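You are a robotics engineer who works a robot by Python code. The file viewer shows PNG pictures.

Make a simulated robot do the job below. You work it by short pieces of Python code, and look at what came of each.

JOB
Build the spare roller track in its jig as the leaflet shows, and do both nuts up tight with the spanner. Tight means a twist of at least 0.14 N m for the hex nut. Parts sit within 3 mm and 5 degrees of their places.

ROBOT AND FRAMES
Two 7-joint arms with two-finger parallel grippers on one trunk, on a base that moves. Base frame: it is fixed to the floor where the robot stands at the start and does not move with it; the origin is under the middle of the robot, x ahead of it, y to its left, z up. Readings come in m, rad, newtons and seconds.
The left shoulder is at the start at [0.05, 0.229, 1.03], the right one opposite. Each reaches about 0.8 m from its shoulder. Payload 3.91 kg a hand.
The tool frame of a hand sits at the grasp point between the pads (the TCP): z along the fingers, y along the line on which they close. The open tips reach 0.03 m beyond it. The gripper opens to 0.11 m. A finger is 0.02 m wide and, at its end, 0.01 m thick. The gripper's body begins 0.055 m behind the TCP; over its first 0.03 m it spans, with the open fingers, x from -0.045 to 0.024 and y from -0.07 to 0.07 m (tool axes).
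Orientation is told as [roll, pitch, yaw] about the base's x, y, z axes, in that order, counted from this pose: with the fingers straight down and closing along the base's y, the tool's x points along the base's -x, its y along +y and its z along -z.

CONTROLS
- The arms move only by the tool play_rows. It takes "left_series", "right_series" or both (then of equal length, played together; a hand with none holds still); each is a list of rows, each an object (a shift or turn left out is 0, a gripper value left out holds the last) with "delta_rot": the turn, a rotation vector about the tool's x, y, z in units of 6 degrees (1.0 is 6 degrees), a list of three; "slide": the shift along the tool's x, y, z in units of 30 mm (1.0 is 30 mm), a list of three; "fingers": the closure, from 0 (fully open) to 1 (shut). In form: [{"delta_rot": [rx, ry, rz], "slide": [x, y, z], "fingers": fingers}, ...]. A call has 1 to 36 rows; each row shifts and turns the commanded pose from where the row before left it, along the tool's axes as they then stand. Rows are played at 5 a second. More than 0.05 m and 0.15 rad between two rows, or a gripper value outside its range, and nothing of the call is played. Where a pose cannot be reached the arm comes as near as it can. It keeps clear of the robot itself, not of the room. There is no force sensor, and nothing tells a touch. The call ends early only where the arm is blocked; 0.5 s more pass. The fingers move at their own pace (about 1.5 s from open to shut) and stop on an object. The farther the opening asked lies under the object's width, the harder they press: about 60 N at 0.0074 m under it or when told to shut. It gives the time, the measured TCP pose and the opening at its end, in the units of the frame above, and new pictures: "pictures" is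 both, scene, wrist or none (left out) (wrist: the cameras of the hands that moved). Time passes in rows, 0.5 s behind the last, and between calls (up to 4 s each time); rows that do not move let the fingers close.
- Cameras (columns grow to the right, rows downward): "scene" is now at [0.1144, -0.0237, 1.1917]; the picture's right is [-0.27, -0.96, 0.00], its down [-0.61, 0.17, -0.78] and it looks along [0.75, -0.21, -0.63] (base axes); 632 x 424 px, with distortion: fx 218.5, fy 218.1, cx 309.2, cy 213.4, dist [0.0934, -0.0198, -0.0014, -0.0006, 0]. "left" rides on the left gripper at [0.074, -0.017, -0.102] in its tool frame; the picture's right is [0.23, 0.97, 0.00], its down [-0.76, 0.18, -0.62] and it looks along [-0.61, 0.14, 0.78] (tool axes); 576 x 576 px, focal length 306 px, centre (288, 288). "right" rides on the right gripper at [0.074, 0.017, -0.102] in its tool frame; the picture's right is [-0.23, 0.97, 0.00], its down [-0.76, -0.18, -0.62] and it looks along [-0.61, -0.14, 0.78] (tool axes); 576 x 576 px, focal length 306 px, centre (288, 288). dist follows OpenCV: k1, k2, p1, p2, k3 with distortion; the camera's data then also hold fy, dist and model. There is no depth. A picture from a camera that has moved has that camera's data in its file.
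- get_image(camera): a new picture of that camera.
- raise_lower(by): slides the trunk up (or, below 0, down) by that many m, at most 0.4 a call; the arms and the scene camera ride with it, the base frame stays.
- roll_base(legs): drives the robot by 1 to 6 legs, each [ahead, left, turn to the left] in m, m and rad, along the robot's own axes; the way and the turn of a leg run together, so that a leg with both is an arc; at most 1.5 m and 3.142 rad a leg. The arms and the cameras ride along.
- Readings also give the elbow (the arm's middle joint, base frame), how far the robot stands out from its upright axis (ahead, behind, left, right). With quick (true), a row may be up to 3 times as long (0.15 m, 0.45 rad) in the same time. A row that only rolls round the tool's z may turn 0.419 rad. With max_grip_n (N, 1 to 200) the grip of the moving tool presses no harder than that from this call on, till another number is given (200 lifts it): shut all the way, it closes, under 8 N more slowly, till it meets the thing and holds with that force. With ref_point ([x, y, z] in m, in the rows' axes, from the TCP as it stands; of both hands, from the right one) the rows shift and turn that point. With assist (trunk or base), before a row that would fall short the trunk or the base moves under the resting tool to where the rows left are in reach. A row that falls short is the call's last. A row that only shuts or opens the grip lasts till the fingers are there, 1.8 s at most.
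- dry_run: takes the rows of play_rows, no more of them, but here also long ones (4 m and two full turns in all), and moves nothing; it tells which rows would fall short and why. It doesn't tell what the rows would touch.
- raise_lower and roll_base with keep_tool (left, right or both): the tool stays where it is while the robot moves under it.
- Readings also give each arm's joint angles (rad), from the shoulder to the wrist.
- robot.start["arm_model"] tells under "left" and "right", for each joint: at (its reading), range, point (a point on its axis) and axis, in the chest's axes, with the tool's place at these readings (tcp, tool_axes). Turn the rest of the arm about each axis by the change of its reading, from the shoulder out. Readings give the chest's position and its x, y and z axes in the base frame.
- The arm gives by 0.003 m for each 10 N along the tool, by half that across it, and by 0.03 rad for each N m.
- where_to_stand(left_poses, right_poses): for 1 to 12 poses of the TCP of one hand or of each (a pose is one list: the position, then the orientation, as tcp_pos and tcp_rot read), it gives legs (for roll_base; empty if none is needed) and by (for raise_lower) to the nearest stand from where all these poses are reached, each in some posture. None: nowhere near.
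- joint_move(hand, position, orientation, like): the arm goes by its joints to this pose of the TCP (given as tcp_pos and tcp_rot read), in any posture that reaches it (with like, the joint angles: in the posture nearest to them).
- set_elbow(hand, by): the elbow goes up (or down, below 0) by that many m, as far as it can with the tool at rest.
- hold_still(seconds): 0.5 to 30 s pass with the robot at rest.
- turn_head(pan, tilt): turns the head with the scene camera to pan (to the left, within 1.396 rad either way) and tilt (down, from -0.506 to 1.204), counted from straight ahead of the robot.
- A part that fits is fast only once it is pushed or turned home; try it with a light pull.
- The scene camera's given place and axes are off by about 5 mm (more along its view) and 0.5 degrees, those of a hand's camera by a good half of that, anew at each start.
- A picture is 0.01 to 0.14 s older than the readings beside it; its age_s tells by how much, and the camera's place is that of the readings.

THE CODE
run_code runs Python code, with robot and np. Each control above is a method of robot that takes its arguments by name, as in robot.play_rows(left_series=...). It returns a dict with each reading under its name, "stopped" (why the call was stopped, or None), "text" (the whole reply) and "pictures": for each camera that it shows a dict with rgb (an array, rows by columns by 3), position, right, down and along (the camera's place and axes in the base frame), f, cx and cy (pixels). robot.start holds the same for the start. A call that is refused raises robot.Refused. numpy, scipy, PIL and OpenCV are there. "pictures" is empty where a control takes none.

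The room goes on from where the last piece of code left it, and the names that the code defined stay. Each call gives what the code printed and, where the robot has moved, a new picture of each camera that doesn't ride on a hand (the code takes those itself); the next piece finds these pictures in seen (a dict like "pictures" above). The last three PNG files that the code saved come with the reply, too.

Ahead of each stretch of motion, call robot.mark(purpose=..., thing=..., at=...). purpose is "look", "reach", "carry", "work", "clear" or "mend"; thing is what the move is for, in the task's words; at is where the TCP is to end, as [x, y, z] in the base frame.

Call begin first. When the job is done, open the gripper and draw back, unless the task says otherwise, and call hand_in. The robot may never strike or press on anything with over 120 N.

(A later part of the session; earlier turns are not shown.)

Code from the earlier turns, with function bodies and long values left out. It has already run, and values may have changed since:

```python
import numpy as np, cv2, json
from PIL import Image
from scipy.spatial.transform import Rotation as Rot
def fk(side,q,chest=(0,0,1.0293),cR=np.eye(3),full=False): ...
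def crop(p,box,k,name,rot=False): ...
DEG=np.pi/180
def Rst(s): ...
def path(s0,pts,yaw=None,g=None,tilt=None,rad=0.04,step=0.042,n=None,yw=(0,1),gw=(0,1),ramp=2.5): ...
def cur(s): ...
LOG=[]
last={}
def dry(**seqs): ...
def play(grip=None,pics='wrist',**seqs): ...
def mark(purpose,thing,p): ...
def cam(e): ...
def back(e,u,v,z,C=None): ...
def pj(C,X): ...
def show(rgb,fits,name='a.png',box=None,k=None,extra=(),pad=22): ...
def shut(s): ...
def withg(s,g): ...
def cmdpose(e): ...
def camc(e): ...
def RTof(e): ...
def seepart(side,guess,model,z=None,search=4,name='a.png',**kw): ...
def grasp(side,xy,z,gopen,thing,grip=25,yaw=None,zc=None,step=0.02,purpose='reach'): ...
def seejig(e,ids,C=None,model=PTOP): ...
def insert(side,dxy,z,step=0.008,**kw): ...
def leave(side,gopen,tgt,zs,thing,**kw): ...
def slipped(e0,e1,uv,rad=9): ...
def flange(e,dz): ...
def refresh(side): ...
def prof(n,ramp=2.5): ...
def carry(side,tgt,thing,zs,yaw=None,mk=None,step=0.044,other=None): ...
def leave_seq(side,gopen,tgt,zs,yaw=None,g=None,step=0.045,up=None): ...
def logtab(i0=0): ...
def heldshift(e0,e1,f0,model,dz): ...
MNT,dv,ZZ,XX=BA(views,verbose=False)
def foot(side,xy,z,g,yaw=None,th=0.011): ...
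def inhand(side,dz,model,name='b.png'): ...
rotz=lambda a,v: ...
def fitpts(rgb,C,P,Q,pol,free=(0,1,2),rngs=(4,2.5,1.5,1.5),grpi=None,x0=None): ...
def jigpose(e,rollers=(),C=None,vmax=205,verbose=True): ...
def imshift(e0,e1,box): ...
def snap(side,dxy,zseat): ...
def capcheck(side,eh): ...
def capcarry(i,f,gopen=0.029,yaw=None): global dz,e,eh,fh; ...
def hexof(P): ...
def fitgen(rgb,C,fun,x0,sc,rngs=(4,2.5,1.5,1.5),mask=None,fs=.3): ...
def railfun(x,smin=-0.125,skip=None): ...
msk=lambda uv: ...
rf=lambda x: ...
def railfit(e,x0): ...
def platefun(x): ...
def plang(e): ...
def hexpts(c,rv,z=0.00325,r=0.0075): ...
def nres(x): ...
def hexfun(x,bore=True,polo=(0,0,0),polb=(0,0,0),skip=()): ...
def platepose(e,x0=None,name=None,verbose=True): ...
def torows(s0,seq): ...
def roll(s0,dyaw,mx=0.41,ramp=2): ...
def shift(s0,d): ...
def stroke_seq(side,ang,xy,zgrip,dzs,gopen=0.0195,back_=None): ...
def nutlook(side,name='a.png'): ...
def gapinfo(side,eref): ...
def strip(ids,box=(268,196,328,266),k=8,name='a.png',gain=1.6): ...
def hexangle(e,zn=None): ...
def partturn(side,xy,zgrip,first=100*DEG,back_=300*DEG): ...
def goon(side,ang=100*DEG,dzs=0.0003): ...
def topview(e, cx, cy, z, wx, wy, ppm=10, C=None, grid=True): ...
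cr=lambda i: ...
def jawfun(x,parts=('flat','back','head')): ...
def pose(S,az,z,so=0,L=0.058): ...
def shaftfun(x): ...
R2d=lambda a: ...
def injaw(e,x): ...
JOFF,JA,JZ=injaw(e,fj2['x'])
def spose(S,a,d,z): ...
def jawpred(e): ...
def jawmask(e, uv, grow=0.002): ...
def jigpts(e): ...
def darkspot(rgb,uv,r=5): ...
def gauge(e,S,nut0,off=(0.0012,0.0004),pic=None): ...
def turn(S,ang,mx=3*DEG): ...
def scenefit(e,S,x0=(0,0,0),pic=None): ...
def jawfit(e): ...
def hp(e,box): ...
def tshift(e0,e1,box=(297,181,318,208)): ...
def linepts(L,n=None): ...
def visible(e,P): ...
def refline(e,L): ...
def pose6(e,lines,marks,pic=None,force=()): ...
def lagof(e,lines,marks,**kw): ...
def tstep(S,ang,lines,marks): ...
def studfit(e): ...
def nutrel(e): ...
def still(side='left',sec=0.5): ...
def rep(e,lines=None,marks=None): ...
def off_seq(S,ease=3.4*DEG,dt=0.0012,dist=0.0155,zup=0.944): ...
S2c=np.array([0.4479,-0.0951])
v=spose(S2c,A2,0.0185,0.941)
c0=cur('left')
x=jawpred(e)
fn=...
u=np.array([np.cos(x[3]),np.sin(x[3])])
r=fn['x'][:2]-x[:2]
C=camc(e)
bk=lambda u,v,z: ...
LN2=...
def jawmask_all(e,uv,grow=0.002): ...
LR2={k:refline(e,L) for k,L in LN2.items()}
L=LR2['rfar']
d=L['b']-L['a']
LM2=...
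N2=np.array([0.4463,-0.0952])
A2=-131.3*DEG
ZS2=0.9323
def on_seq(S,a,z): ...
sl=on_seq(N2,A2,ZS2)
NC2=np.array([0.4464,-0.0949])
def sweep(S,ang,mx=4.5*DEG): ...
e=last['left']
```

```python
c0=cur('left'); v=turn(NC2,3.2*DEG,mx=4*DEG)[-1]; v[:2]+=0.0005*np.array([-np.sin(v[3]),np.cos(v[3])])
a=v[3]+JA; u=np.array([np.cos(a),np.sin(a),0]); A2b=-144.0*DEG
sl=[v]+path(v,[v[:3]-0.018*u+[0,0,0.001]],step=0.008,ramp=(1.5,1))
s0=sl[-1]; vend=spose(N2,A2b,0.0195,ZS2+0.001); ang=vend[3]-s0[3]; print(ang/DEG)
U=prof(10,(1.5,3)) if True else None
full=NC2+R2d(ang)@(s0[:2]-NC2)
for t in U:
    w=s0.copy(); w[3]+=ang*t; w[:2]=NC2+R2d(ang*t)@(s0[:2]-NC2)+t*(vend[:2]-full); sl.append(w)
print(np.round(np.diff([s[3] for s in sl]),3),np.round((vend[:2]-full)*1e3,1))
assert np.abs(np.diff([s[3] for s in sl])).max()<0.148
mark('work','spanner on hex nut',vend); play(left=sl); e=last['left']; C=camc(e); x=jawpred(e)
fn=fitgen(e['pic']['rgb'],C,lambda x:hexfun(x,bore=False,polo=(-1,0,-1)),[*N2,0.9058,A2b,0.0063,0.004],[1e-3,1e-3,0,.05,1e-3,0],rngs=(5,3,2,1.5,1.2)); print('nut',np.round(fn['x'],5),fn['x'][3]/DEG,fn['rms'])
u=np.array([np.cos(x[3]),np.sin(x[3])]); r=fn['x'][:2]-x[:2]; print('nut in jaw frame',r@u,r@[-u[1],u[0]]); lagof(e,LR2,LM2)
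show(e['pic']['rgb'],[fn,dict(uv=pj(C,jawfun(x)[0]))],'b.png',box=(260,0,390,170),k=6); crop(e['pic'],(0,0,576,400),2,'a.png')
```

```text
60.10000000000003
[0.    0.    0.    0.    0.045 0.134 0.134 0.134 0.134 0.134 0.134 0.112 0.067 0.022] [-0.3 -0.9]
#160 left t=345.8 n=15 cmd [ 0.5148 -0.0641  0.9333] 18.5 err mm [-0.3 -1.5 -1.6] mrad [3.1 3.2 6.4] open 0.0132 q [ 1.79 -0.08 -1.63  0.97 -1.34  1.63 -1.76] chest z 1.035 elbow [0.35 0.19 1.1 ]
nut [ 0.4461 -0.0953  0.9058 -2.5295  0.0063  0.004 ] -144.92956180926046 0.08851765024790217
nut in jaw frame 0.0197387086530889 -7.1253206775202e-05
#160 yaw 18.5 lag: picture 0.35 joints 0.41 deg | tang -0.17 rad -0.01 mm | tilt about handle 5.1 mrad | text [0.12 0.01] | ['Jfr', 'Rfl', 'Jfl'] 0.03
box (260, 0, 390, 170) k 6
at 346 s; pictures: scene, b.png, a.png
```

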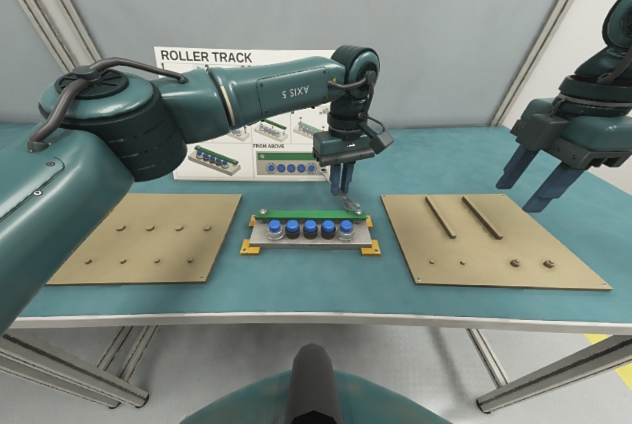

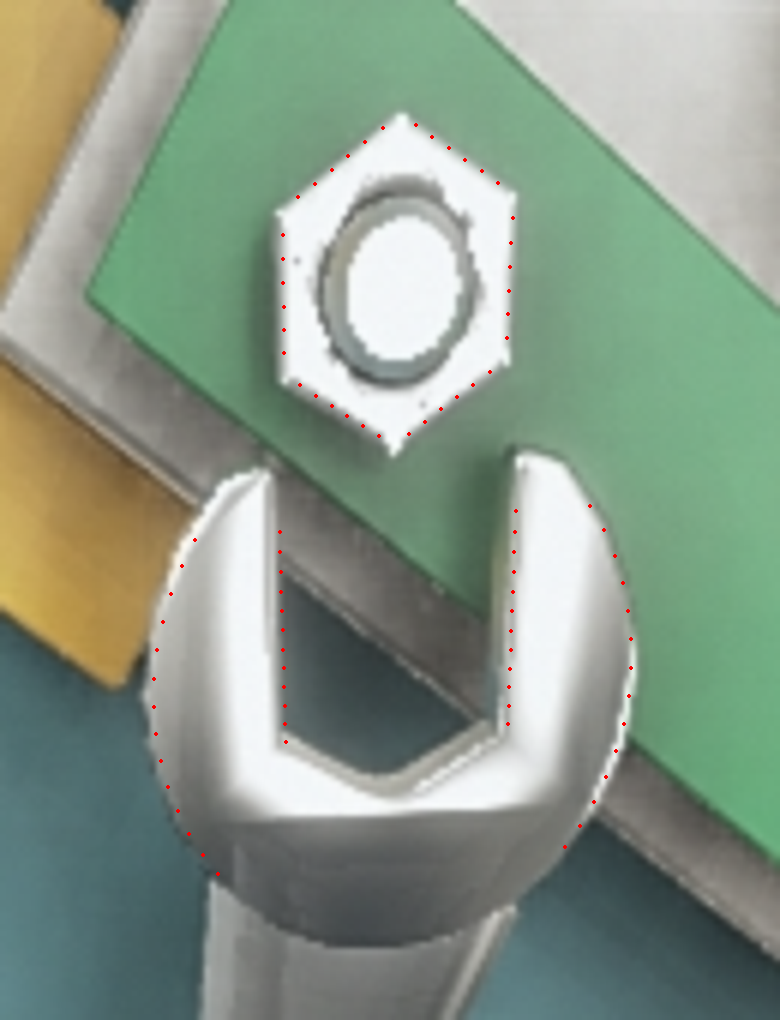

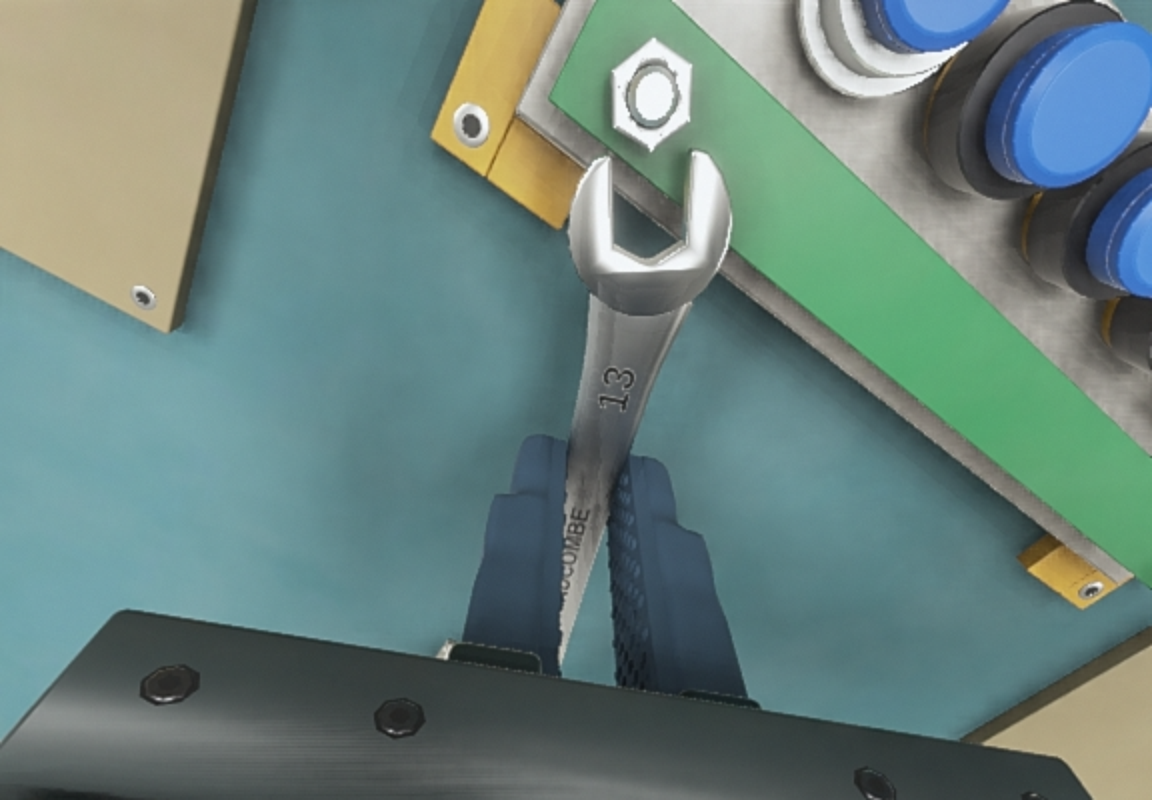

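```python
print(pose6(last['left'],LR2,LM2)[0])
N2=np.array([0.4462,-0.0953]); A2b=-145.0*DEG; ZS2=0.9327
v1=spose(N2,A2b,0.0022,ZS2); v0=spose(N2,A2b,0.017,ZS2)
sl=path(cur('left'),[v0[:3],v1[:3]],yaw=v1[3],yw=(0,.3),rad=0.002,step=0.005,ramp=(1.5,2.5))
mark('work','spanner on hex nut',sl[-1]); play(left=sl); e=last['left']; rep(e,LR2,LM2); s=studfit(e)[0]; i0=e['i']
L=LR2['rboard']; d=L['a']-L['b']; L['a']=L['b']+d/np.linalg.norm(d)*0.2
if abs(s[0]-325.4)<1.5 and abs(s[1]-108.8)<2.5:
    mark('work','tighten hex nut with spanner',turn(NC2,-60*DEG)[-1])
    for ang in (30,15,15):
        play(left=sweep(NC2,-ang*DEG)); lp,lj,tg=rep(last['left'],LR2,LM2)
        if lj>1.1 or last['left']['open']>0.0134 or last['r']['stopped']: break
e=last['left']; pose6(e,LR2,LM2,pic='a.png')
Image.fromarray(np.hstack([np.array(Image.fromarray(LOG[i]['pic']['rgb']).crop((280,62,370,165)).resize((360,412),Image.BICUBIC)) for i in range(i0,len(LOG))])).save('b.png')
```

```text
[ 0.0439 -0.1617  0.5669  1.9977 -0.8993 -0.6982]
#161 left t=347.2 n=6 cmd [ 0.501  -0.0754  0.9327] 17.5 err mm [ 1.5 -0.2  0. ] mrad [2.6 1.9 4.8] open 0.0132 q [ 1.8  -0.09 -1.63  1.01 -1.34  1.63 -1.72] chest z 1.035 elbow [0.35 0.18 1.1 ]
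#161 yaw 17.5 lag: picture 0.40 joints 0.50 deg | tang 0.26 rad 0.28 mm | tilt about handle 7.1 mrad | text [0.17 0.  ] | ['Jfr', 'Rfl', 'Jfl'] 0.04
     t 347.2 stud px [325.65 108.3 ] nut rel 0.54 0.0132
#162 left t=349.2 n=8 cmd [ 0.5035 -0.1053  0.9327] -12.5 err mm [ 1.2  0.4 -0.8] mrad [ 3.6  2.3 13.4] open 0.0132 q [ 1.78 -0.21 -1.6   0.85 -1.37  1.66 -2.28] chest z 1.035 elbow [0.34 0.15 1.09]
#162 yaw -12.5 lag: picture 1.10 joints 0.65 deg | tang -0.73 rad 0.96 mm | tilt about handle 28.6 mrad | text [-0.31 -0.23] | ['Jfr', 'Rfl'] 0.05
     t 349.2 stud px [326.72 110.9 ] nut rel 3.26 0.0132
#163 left t=350.5 n=5 cmd [ 0.4989 -0.1197  0.9327] -27.5 err mm [ 1.8  0.9 -1.6] mrad [ 0.9 -2.7 22.2] open 0.0132 q [ 1.77 -0.25 -1.59  0.82 -1.38  1.66 -2.53] chest z 1.035 elbow [0.34 0.13 1.09]
#163 yaw -27.5 lag: picture 1.39 joints 1.19 deg | tang -0.14 rad 1.57 mm | tilt about handle 39.2 mrad | text [-0.34 -0.21] | ['Jfr'] 0.04
     t 350.5 stud px [330.09 109.91] nut rel 3.87 0.0132
box (0, 0, 576, 380) k 2
at 350 s; pictures: scene, a.png, b.png
```

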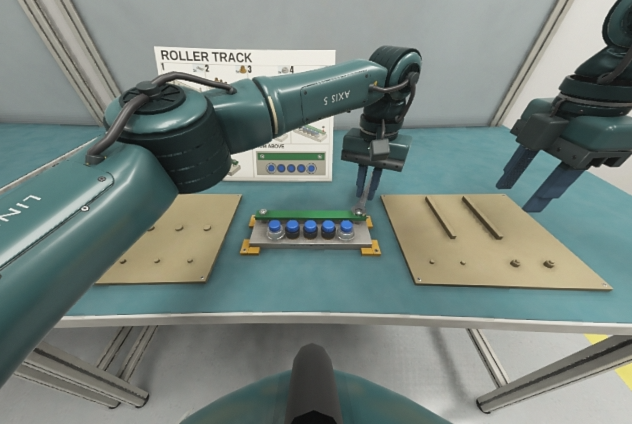

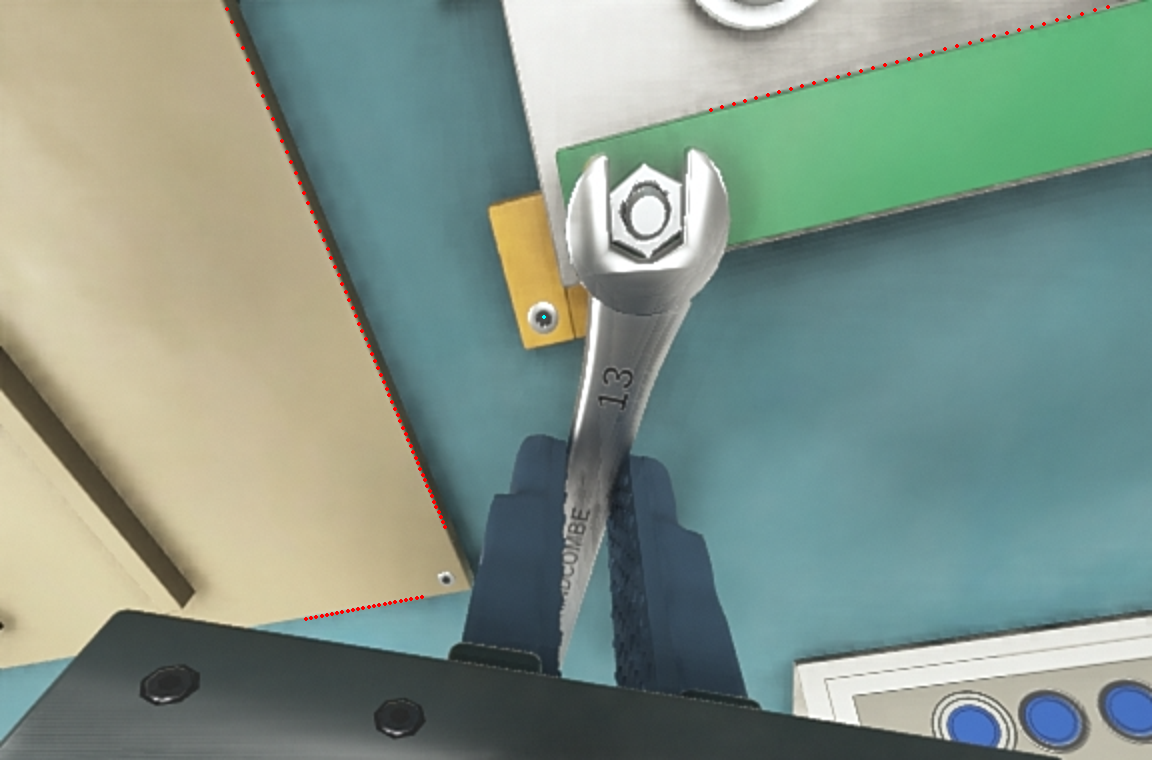

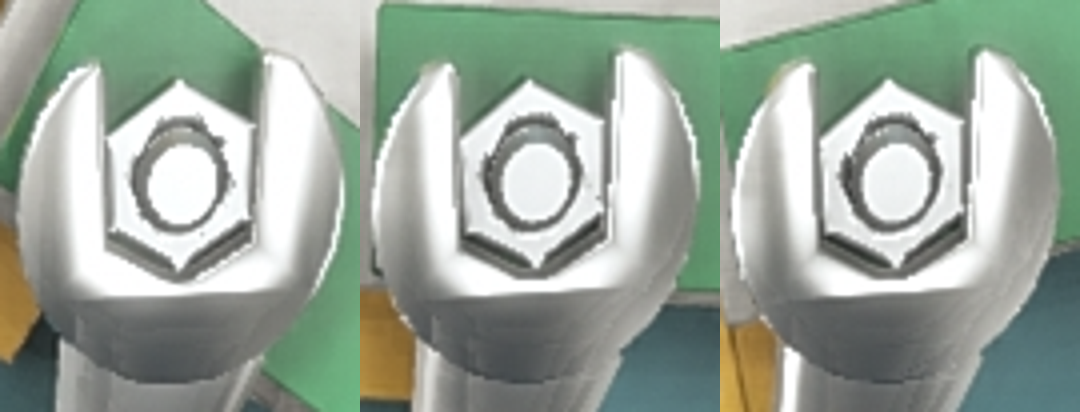

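```python
e=still(sec=1.5); rep(e,LR2,LM2)
def camfix(e,lines,marks,**kw):
    x,ks,rms=pose6(e,lines,marks,**kw); C0=camc(e); Rm=Rot.from_rotvec(x[3:]*1e-3).as_matrix(); p0=e['cmd'][:3]; return (Rm@C0[0],p0+x[:3]*1e-3+Rm@(C0[1]-p0)),x,ks,rms
FIX2={k:LR2[k] for k in ('rboard',)}
for i in (156,157,158,160,161,162,163,164):
    e=LOG[i]; C,x,ks,rms=camfix(e,FIX2,LM2,force=('Rfl',) ); L=LR2['rnear']; P,nr=linepts(L); ok=visible(e,P); t=np.linspace(0,1,len(P))[ok,None]; P=P[ok]
    f=fitgen(e['pic']['rgb'],C,lambda y:(P+nr*(y[0]+y[1]*(t-0.15)),P+nr*(y[0]+y[1]*(t-0.15)+1e-4),[L['pol']]*len(P)),[0,0],[1e-3,1e-3],rngs=(4,3,2,1.5))
    print(i,np.round(x,2),ks,'%.2f'%rms,'rail shift at stud 2, slope over length (mm)',np.round(f['x']*1e3*np.sign(nr[0]),2),len(P))
e=LOG[164]
Image.fromarray(np.hstack([topview(LOG[i],0.455,-0.105,0.8775,0.06,0.06,ppm=10,C=camfix(LOG[i],FIX2,LM2,force=('Rfl',))[0]) for i in (156,160,164)])).save('b.png')
sc=robot.get_image(camera='scene')['pictures']['scene']; crop(sc,(225,185,400,270),6,'a.png')
```

```text
#164 yaw -27.5 lag: picture 1.17 joints 1.04 deg | tang 0.13 rad 1.34 mm | tilt about handle 32.6 mrad | text [-0.35 -0.12] | ['Jfr'] 0.04
     t 352.0 stud px [329.45 110.04] nut rel 3.7 0.0132
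156 [ 0.02 -0.4  -0.22  2.45 -1.1   1.  ] ['Jfr', 'Rfl', 'Jfl'] 0.03 rail shift at stud 2, slope over length (mm) [ 0.14 -0.28] 97
157 [ 0.19  0.38 -0.01  3.78 -1.31 -1.56] ['Jfr', 'Rfl', 'Jfl'] 0.04 rail shift at stud 2, slope over length (mm) [ 0.22 -0.27] 86
158 [ 1.14  0.75 -0.43  0.9   0.89 -0.52] ['Jfr', 'Rfl'] 0.03 rail shift at stud 2, slope over length (mm) [0.34 0.4 ] 39
160 [ 0.18 -0.3   0.46  2.97 -0.96 -0.14] ['Jfr', 'Rfl', 'Jfl'] 0.03 rail shift at stud 2, slope over length (mm) [ 0.17 -0.17] 71
161 [ 0.37  0.46  0.36  4.47 -2.87  0.35] ['Jfr', 'Rfl', 'Jfl'] 0.04 rail shift at stud 2, slope over length (mm) [ 0.16 -0.03] 67
162 [ 1.54  1.16 -0.61  0.91  0.38 -3.18] ['Jfr', 'Rfl'] 0.02 rail shift at stud 2, slope over length (mm) [0.33 0.46] 37
163 [ 2.17  1.23 -0.75  1.31  1.38 -1.89] ['Jfr', 'Rfl'] 0.02 rail shift at stud 2, slope over length (mm) [0.33 1.57] 34
164 [ 1.9   1.35 -0.3   0.4  -1.27 -0.78] ['Jfr', 'Rfl'] 0.02 rail shift at stud 2, slope over length (mm) [0.25 1.42] 33
at 352 s; pictures: scene, b.png, a.png
```

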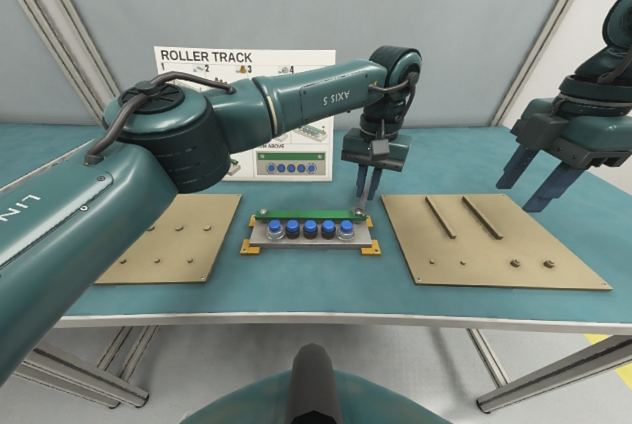

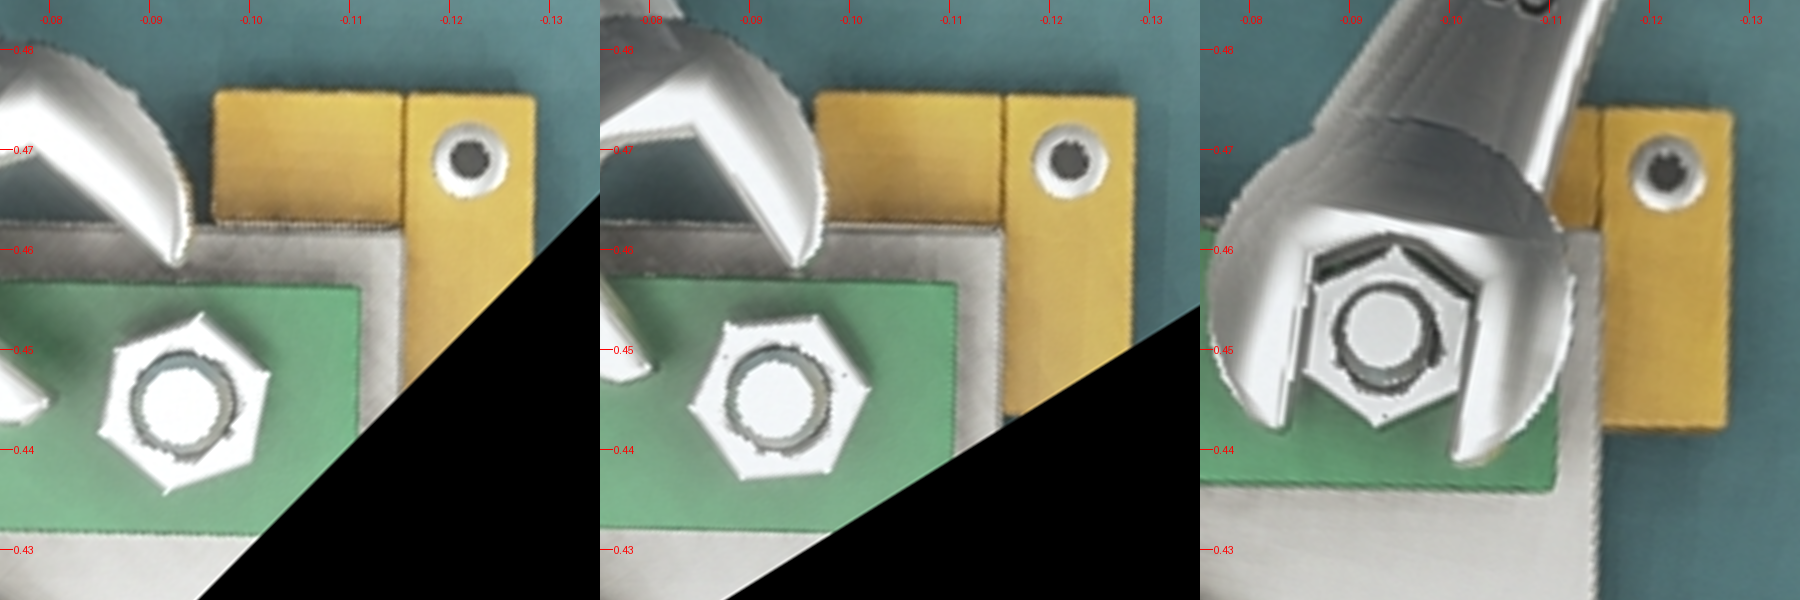

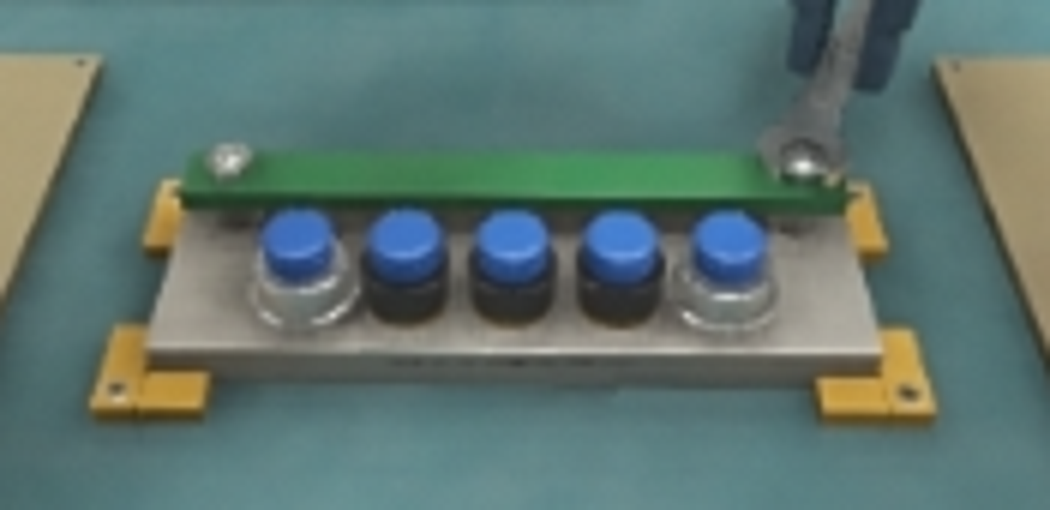

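```python
sl=sweep(NC2,-11*DEG); mark('work','tighten hex nut with spanner',sl[-1]); play(left=sl); e=last['left']
pos,Rt=fk('left',e['q'],chest=(0,0,e['chest'][2])); print('joint lag',Rot.from_matrix(Rt@Rst(e['cmd']).T).as_rotvec()[2]/DEG,np.round((pos-e['cmd'][:3])*1e3,1))
LR2['rboard']=refline(LOG[157],dict(LN2['rboard'],a=LR2['rboard']['b']+(LR2['rboard']['a']-LR2['rboard']['b'])*0.45,b=LR2['rboard']['b'])); L=LR2['rboard']; d=L['a']-L['b']; L['a']=L['b']+d/np.linalg.norm(d)*0.2
FIX2={'rboard':LR2['rboard']}
for i in (157,158,160,161,162,163,164,e['i']): lagof(LOG[i],FIX2,LM2,force=('Rfl',) if i!=e['i'] else ())
print(nutrel(e)); pose6(e,FIX2,LM2,pic='a.png')
Image.fromarray(np.hstack([np.array(Image.fromarray(LOG[i]['pic']['rgb']).crop((280,62,370,165)).resize((450,515),Image.BICUBIC)) for i in (164,e['i'])])).save('b.png')
```

```text
#165 left t=353.0 n=4 cmd [ 0.4932 -0.1293  0.9327] -38.5 err mm [ 1.4 -0.8 -0.4] mrad [ 3.  -1.1 20.2] open 0.0132 q [ 1.77 -0.28 -1.58  0.79 -1.39  1.66 -2.71] chest z 1.035 elbow [0.34 0.13 1.09]
joint lag 1.1023300586633356 [ 1.8 -0.2  0.3]
37 [0.89 0.58] 0.06
#157 yaw 31.2 lag: picture 0.12 joints 0.23 deg | tang 0.56 rad 0.78 mm | tilt about handle -2.3 mrad | text [ 0.15 -0.1 ] | ['Jfr', 'Rfl', 'Jfl'] 0.03
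#158 yaw -6.8 lag: picture 0.75 joints 0.51 deg | tang 0.96 rad -0.97 mm | tilt about handle 0.9 mrad | text [-0.03 -0.12] | ['Jfr', 'Rfl'] 0.03
#160 yaw 18.5 lag: picture 0.30 joints 0.41 deg | tang 0.05 rad 0.34 mm | tilt about handle 1.5 mrad | text [0.12 0.01] | ['Jfr', 'Rfl', 'Jfl'] 0.03
#161 yaw 17.5 lag: picture 0.30 joints 0.50 deg | tang 0.55 rad 0.91 mm | tilt about handle 3.5 mrad | text [0.17 0.  ] | ['Jfr', 'Rfl', 'Jfl'] 0.02
#162 yaw -12.5 lag: picture 0.70 joints 0.65 deg | tang 0.89 rad 1.51 mm | tilt about handle 2.4 mrad | text [-0.31 -0.23] | ['Jfr', 'Rfl'] 0.02
#163 yaw -27.5 lag: picture 1.28 joints 1.19 deg | tang 1.39 rad 1.59 mm | tilt about handle 1.2 mrad | text [-0.34 -0.21] | ['Jfr', 'Rfl'] 0.02
#164 yaw -27.5 lag: picture 1.14 joints 1.04 deg | tang 1.47 rad 1.28 mm | tilt about handle -0.1 mrad | text [-0.35 -0.12] | ['Jfr', 'Rfl'] 0.02
#165 yaw -38.5 lag: picture 1.36 joints 1.10 deg | tang -1.66 rad -3.17 mm | tilt about handle 4.1 mrad | text [-0.39 -0.18] | [] 0.01
(np.float64(3.0533505607051277), array([329.2362,  85.9922]))
box (0, 0, 576, 380) k 2
at 353 s; pictures: scene, a.png, b.png
```

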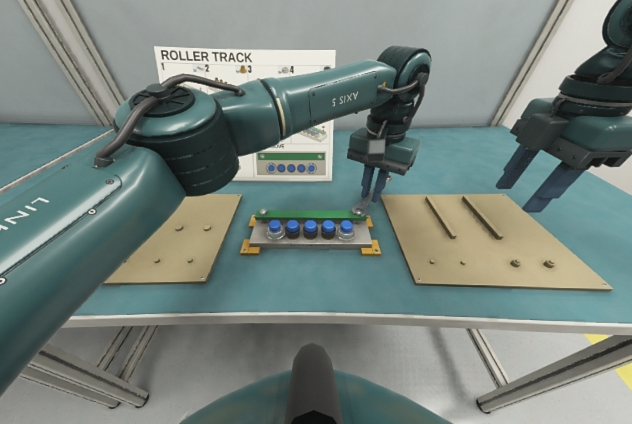

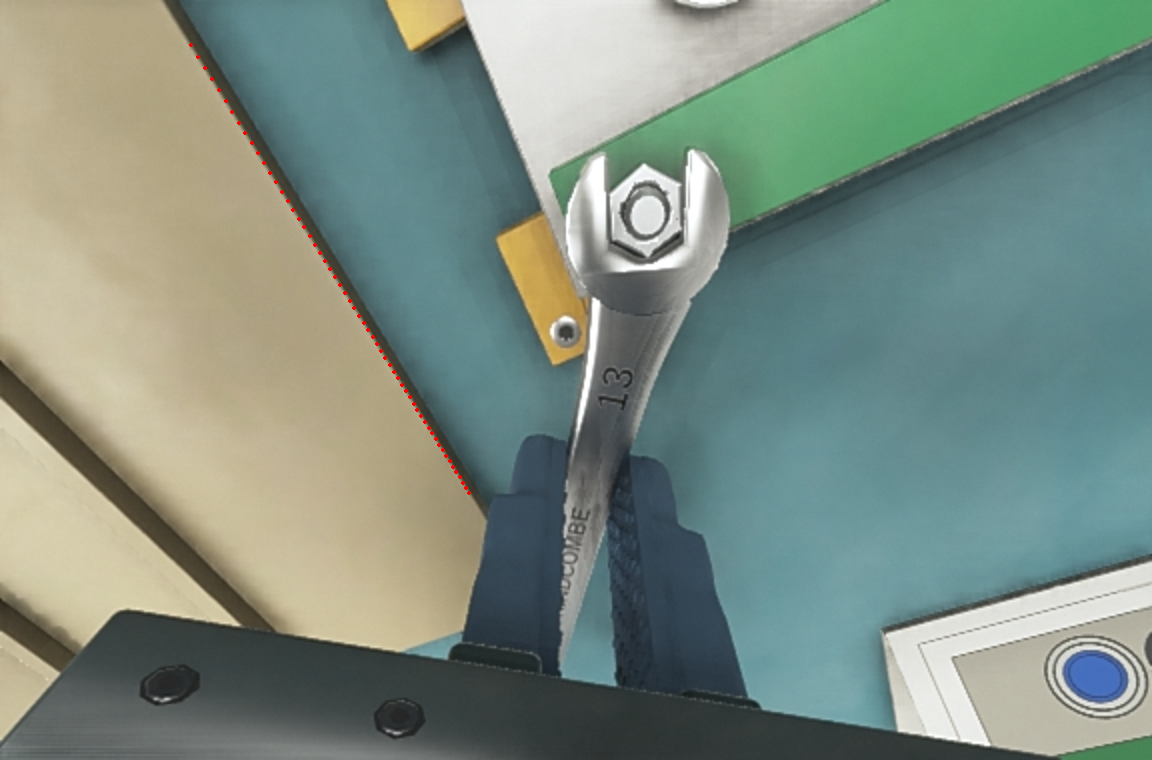

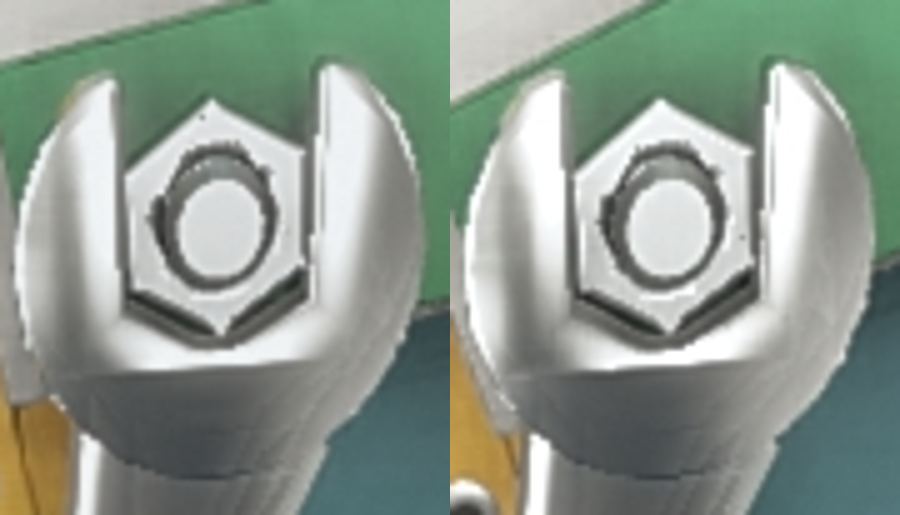

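```python
sl=off_seq(NC2,ease=3.9*DEG,dt=0.0006,dist=0.016,zup=0.945)
mark('clear','spanner off hex nut',sl[-1]); play(left=sl); e=last['left']; lagof(e,FIX2,LM2,force=('Jfr',))
C=camc(e); x=jawpred(e)
fn=fitgen(e['pic']['rgb'],C,lambda x:hexfun(x,bore=False,polo=(-1,0,-1)),[0.4457,-0.0955,0.9056,-197*DEG,0.0063,0.004],[1e-3,1e-3,0,.05,1e-3,0],rngs=(5,3,2,1.5,1.2)); print('nut',np.round(fn['x'],5),fn['x'][3]/DEG,fn['rms'])
show(e['pic']['rgb'],[fn,dict(uv=pj(C,jawfun(x)[0]))],'b.png',box=(260,0,390,170),k=6); crop(e['pic'],(0,0,576,400),2,'a.png')
```

```text
#166 left t=354.6 n=7 cmd [ 0.5138 -0.1313  0.945 ] -34.6 err mm [-0.3 -0.2 -0.5] mrad [0.6 4.4 5.2] open 0.0132 q [ 1.78 -0.37 -1.58  0.56 -1.39  1.7  -2.79] chest z 1.035 elbow [0.33 0.1  1.09]
#166 yaw -34.6 lag: picture 0.35 joints 0.25 deg | tang 1.31 rad -0.36 mm | tilt about handle -2.3 mrad | text [0.09 0.04] | ['Jfr'] 0.02
nut [ 0.4457 -0.0963  0.9056 -3.4491  0.0063  0.004 ] -197.61697833697187 0.04012292554151237
box (260, 0, 390, 170) k 6
at 355 s; pictures: scene, b.png, a.png
```

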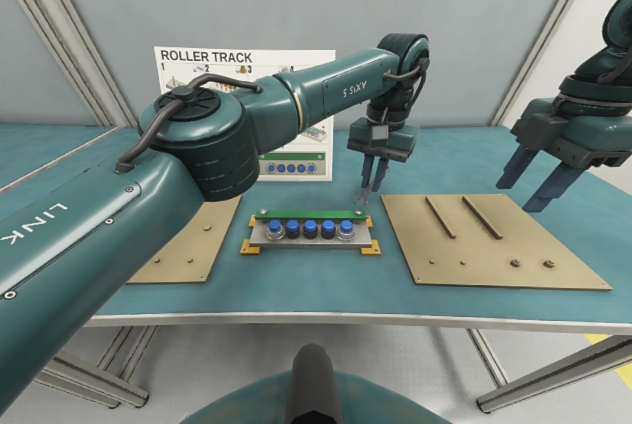

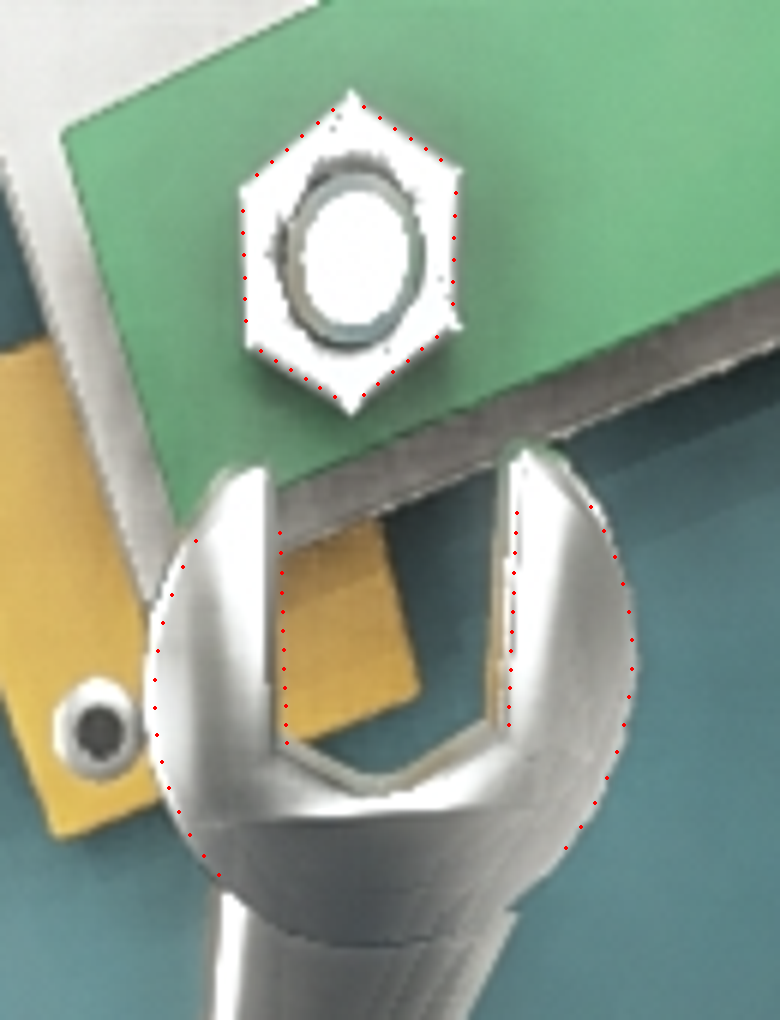

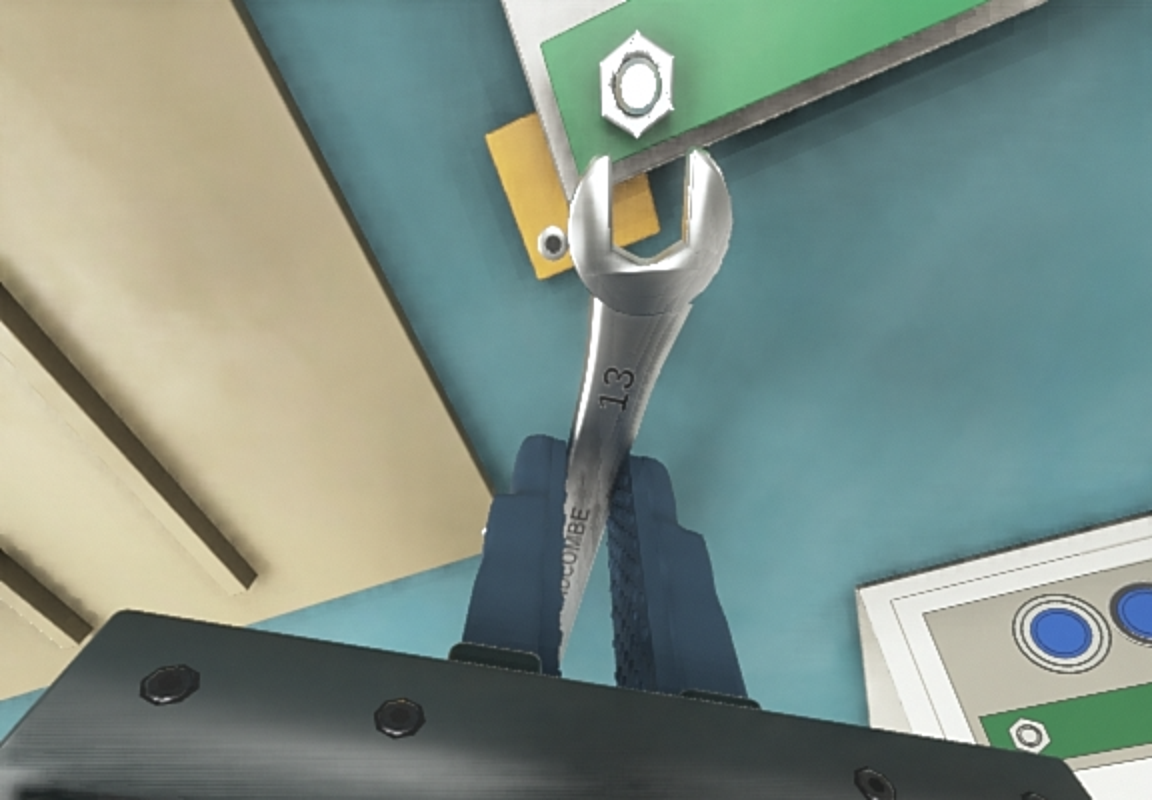

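```python
c0=cur('left'); tgt=np.array([0.5143,0.294,0.8990]); hov=tgt+[0,0,0.008]
sl=path(c0,[[0.508,-0.07,0.968],[0.5143,0.294,0.96],hov],yaw=88.8*DEG,yw=(0.02,0.8),rad=((0.03,0.04),(0.06,0.04)),step=0.042,ramp=(2.5,3))
sl+=path(sl[-1],[tgt],step=0.004,ramp=(1,1.5))
print(len(sl),dry(left=sl)[:300])
for s in sl: print(np.round(s[:3],4),round(s[3]/DEG,1),'jaw',np.round(s[:2]+R2d(s[3])@JOFF,3),'ring',np.round(s[:2]+R2d(s[3])@[0.094,0],3))
mark('carry','spanner',tgt); play(left=sl); e=last['left']; print(tshift(LOG[126],e,(300,182,316,207)))
Image.fromarray(np.hstack([np.array(Image.fromarray(LOG[i]['pic']['rgb']).crop((0,0,576,400)).resize((864,600),Image.BICUBIC)) for i in (118,e['i'])])).save('a.png')
```

```text
26 every row is in reach
[ 0.5134 -0.1268  0.9467] -34.6 jaw [ 0.466 -0.096] ring [ 0.591 -0.18 ]
[ 0.5121 -0.1133  0.9517] -31.2 jaw [ 0.463 -0.086] ring [ 0.593 -0.162]
[ 0.5101 -0.0908  0.9599] -23.0 jaw [ 0.458 -0.071] ring [ 0.597 -0.127]
[ 0.5089 -0.0674  0.9651] -14.8 jaw [ 0.454 -0.055] ring [ 0.6   -0.091]
[ 0.5086 -0.0434  0.9671] -6.6 jaw [ 0.453 -0.039] ring [ 0.602 -0.054]
[ 0.5089 -0.0194  0.9669] 1.6 jaw [ 0.453 -0.023] ring [ 0.603 -0.017]
[0.5093 0.0047 0.9664] 9.8 jaw [ 0.454 -0.007] ring [0.602 0.021]
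[0.5097 0.0287 0.9658] 18.0 jaw [0.457 0.01 ] ring [0.599 0.058]
[0.5101 0.0527 0.9653] 26.2 jaw [0.46  0.026] ring [0.594 0.094]
[0.5105 0.0768 0.9648] 34.4 jaw [0.465 0.044] ring [0.588 0.13 ]
[0.511  0.1008 0.9642] 42.6 jaw [0.471 0.061] ring [0.58  0.164]
[0.5114 0.1249 0.9637] 50.8 jaw [0.477 0.08 ] ring [0.571 0.198]
[0.5118 0.1489 0.9632] 59.0 jaw [0.484 0.1  ] ring [0.56  0.229]
[0.5122 0.1729 0.9627] 67.2 jaw [0.492 0.12 ] ring [0.549 0.26 ]
[0.5126 0.197  0.9621] 75.4 jaw [0.5   0.142] ring [0.536 0.288]
[0.513  0.221  0.9616] 83.6 jaw [0.509 0.165] ring [0.524 0.314]
[0.5135 0.245  0.9607] 88.8 jaw [0.514 0.189] ring [0.515 0.339]
[0.5139 0.2685 0.9557] 88.8 jaw [0.515 0.212] ring [0.516 0.362]
[0.5142 0.2876 0.9418] 88.8 jaw [0.515 0.231] ring [0.516 0.382]
[0.5143 0.2938 0.923 ] 88.8 jaw [0.515 0.238] ring [0.516 0.388]
[0.5143 0.294  0.911 ] 88.8 jaw [0.515 0.238] ring [0.516 0.388]
[0.5143 0.294  0.907 ] 88.8 jaw [0.515 0.238] ring [0.516 0.388]
[0.5143 0.294  0.9056] 88.8 jaw [0.515 0.238] ring [0.516 0.388]
[0.5143 0.294  0.9028] 88.8 jaw [0.515 0.238] ring [0.516 0.388]
[0.5143 0.294  0.8999] 88.8 jaw [0.515 0.238] ring [0.516 0.388]
[0.5143 0.294  0.899 ] 88.8 jaw [0.515 0.238] ring [0.516 0.388]
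#167 left t=360.1 n=26 cmd [0.5143 0.294  0.899 ] 88.8 err mm [-0.5 -0.1  0.4] mrad [7.1 2.9 4.2] open 0.0132 q [ 1.83  0.87 -1.78  1.52 -1.41  1.57 -0.96] chest z 1.034 elbow [0.26 0.45 1.09]
(array([ 0.21, -0.06], dtype=float32), 0.98)
at 360 s; pictures: scene, a.png
```

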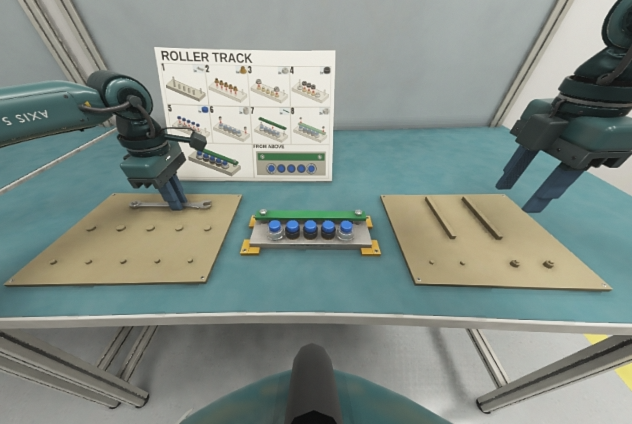

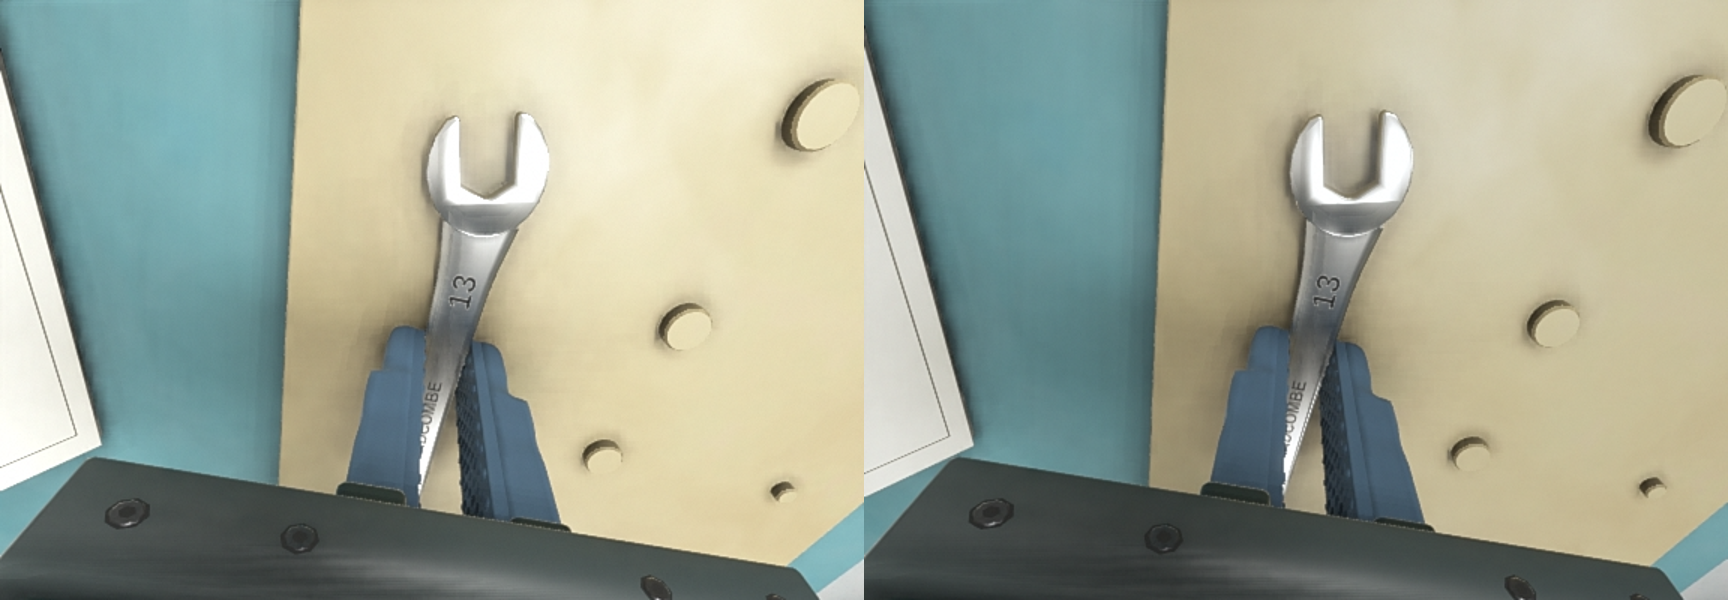

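```python
c0=cur('left'); tgt=np.array([0.43,0.32,0.99])
sl=withg(c0,0.026); sl+=path(sl[-1],[[c0[0],c0[1],0.965],tgt],g=0.05,gw=(0.3,0.9),rad=((0.035,0.04),),step=0.04,ramp=(2.5,3))
mark('clear','spanner',tgt); play(left=sl); e=last['left']
crop(e['pic'],(0,0,576,400),2,'b.png')
sc=robot.get_image(camera='scene')['pictures']['scene']; crop(sc,(110,130,400,270),5,'a.png')
rp=robot.get_image(camera='right')['pictures']['right']; crop(rp,(0,0,576,576),1.5,'c.png')
```

```text
#168 left t=362.7 n=8 cmd [0.43 0.32 0.99] 88.8 err mm [-2.2 -1.8  0.5] mrad [-2.   2.   5.1] open 0.0499 q [ 2.01  1.09 -1.67  1.78 -1.3   1.81 -0.87] chest z 1.034 elbow [0.2  0.49 1.1 ]
at 363 s; pictures: scene, b.png, a.png, c.png
```

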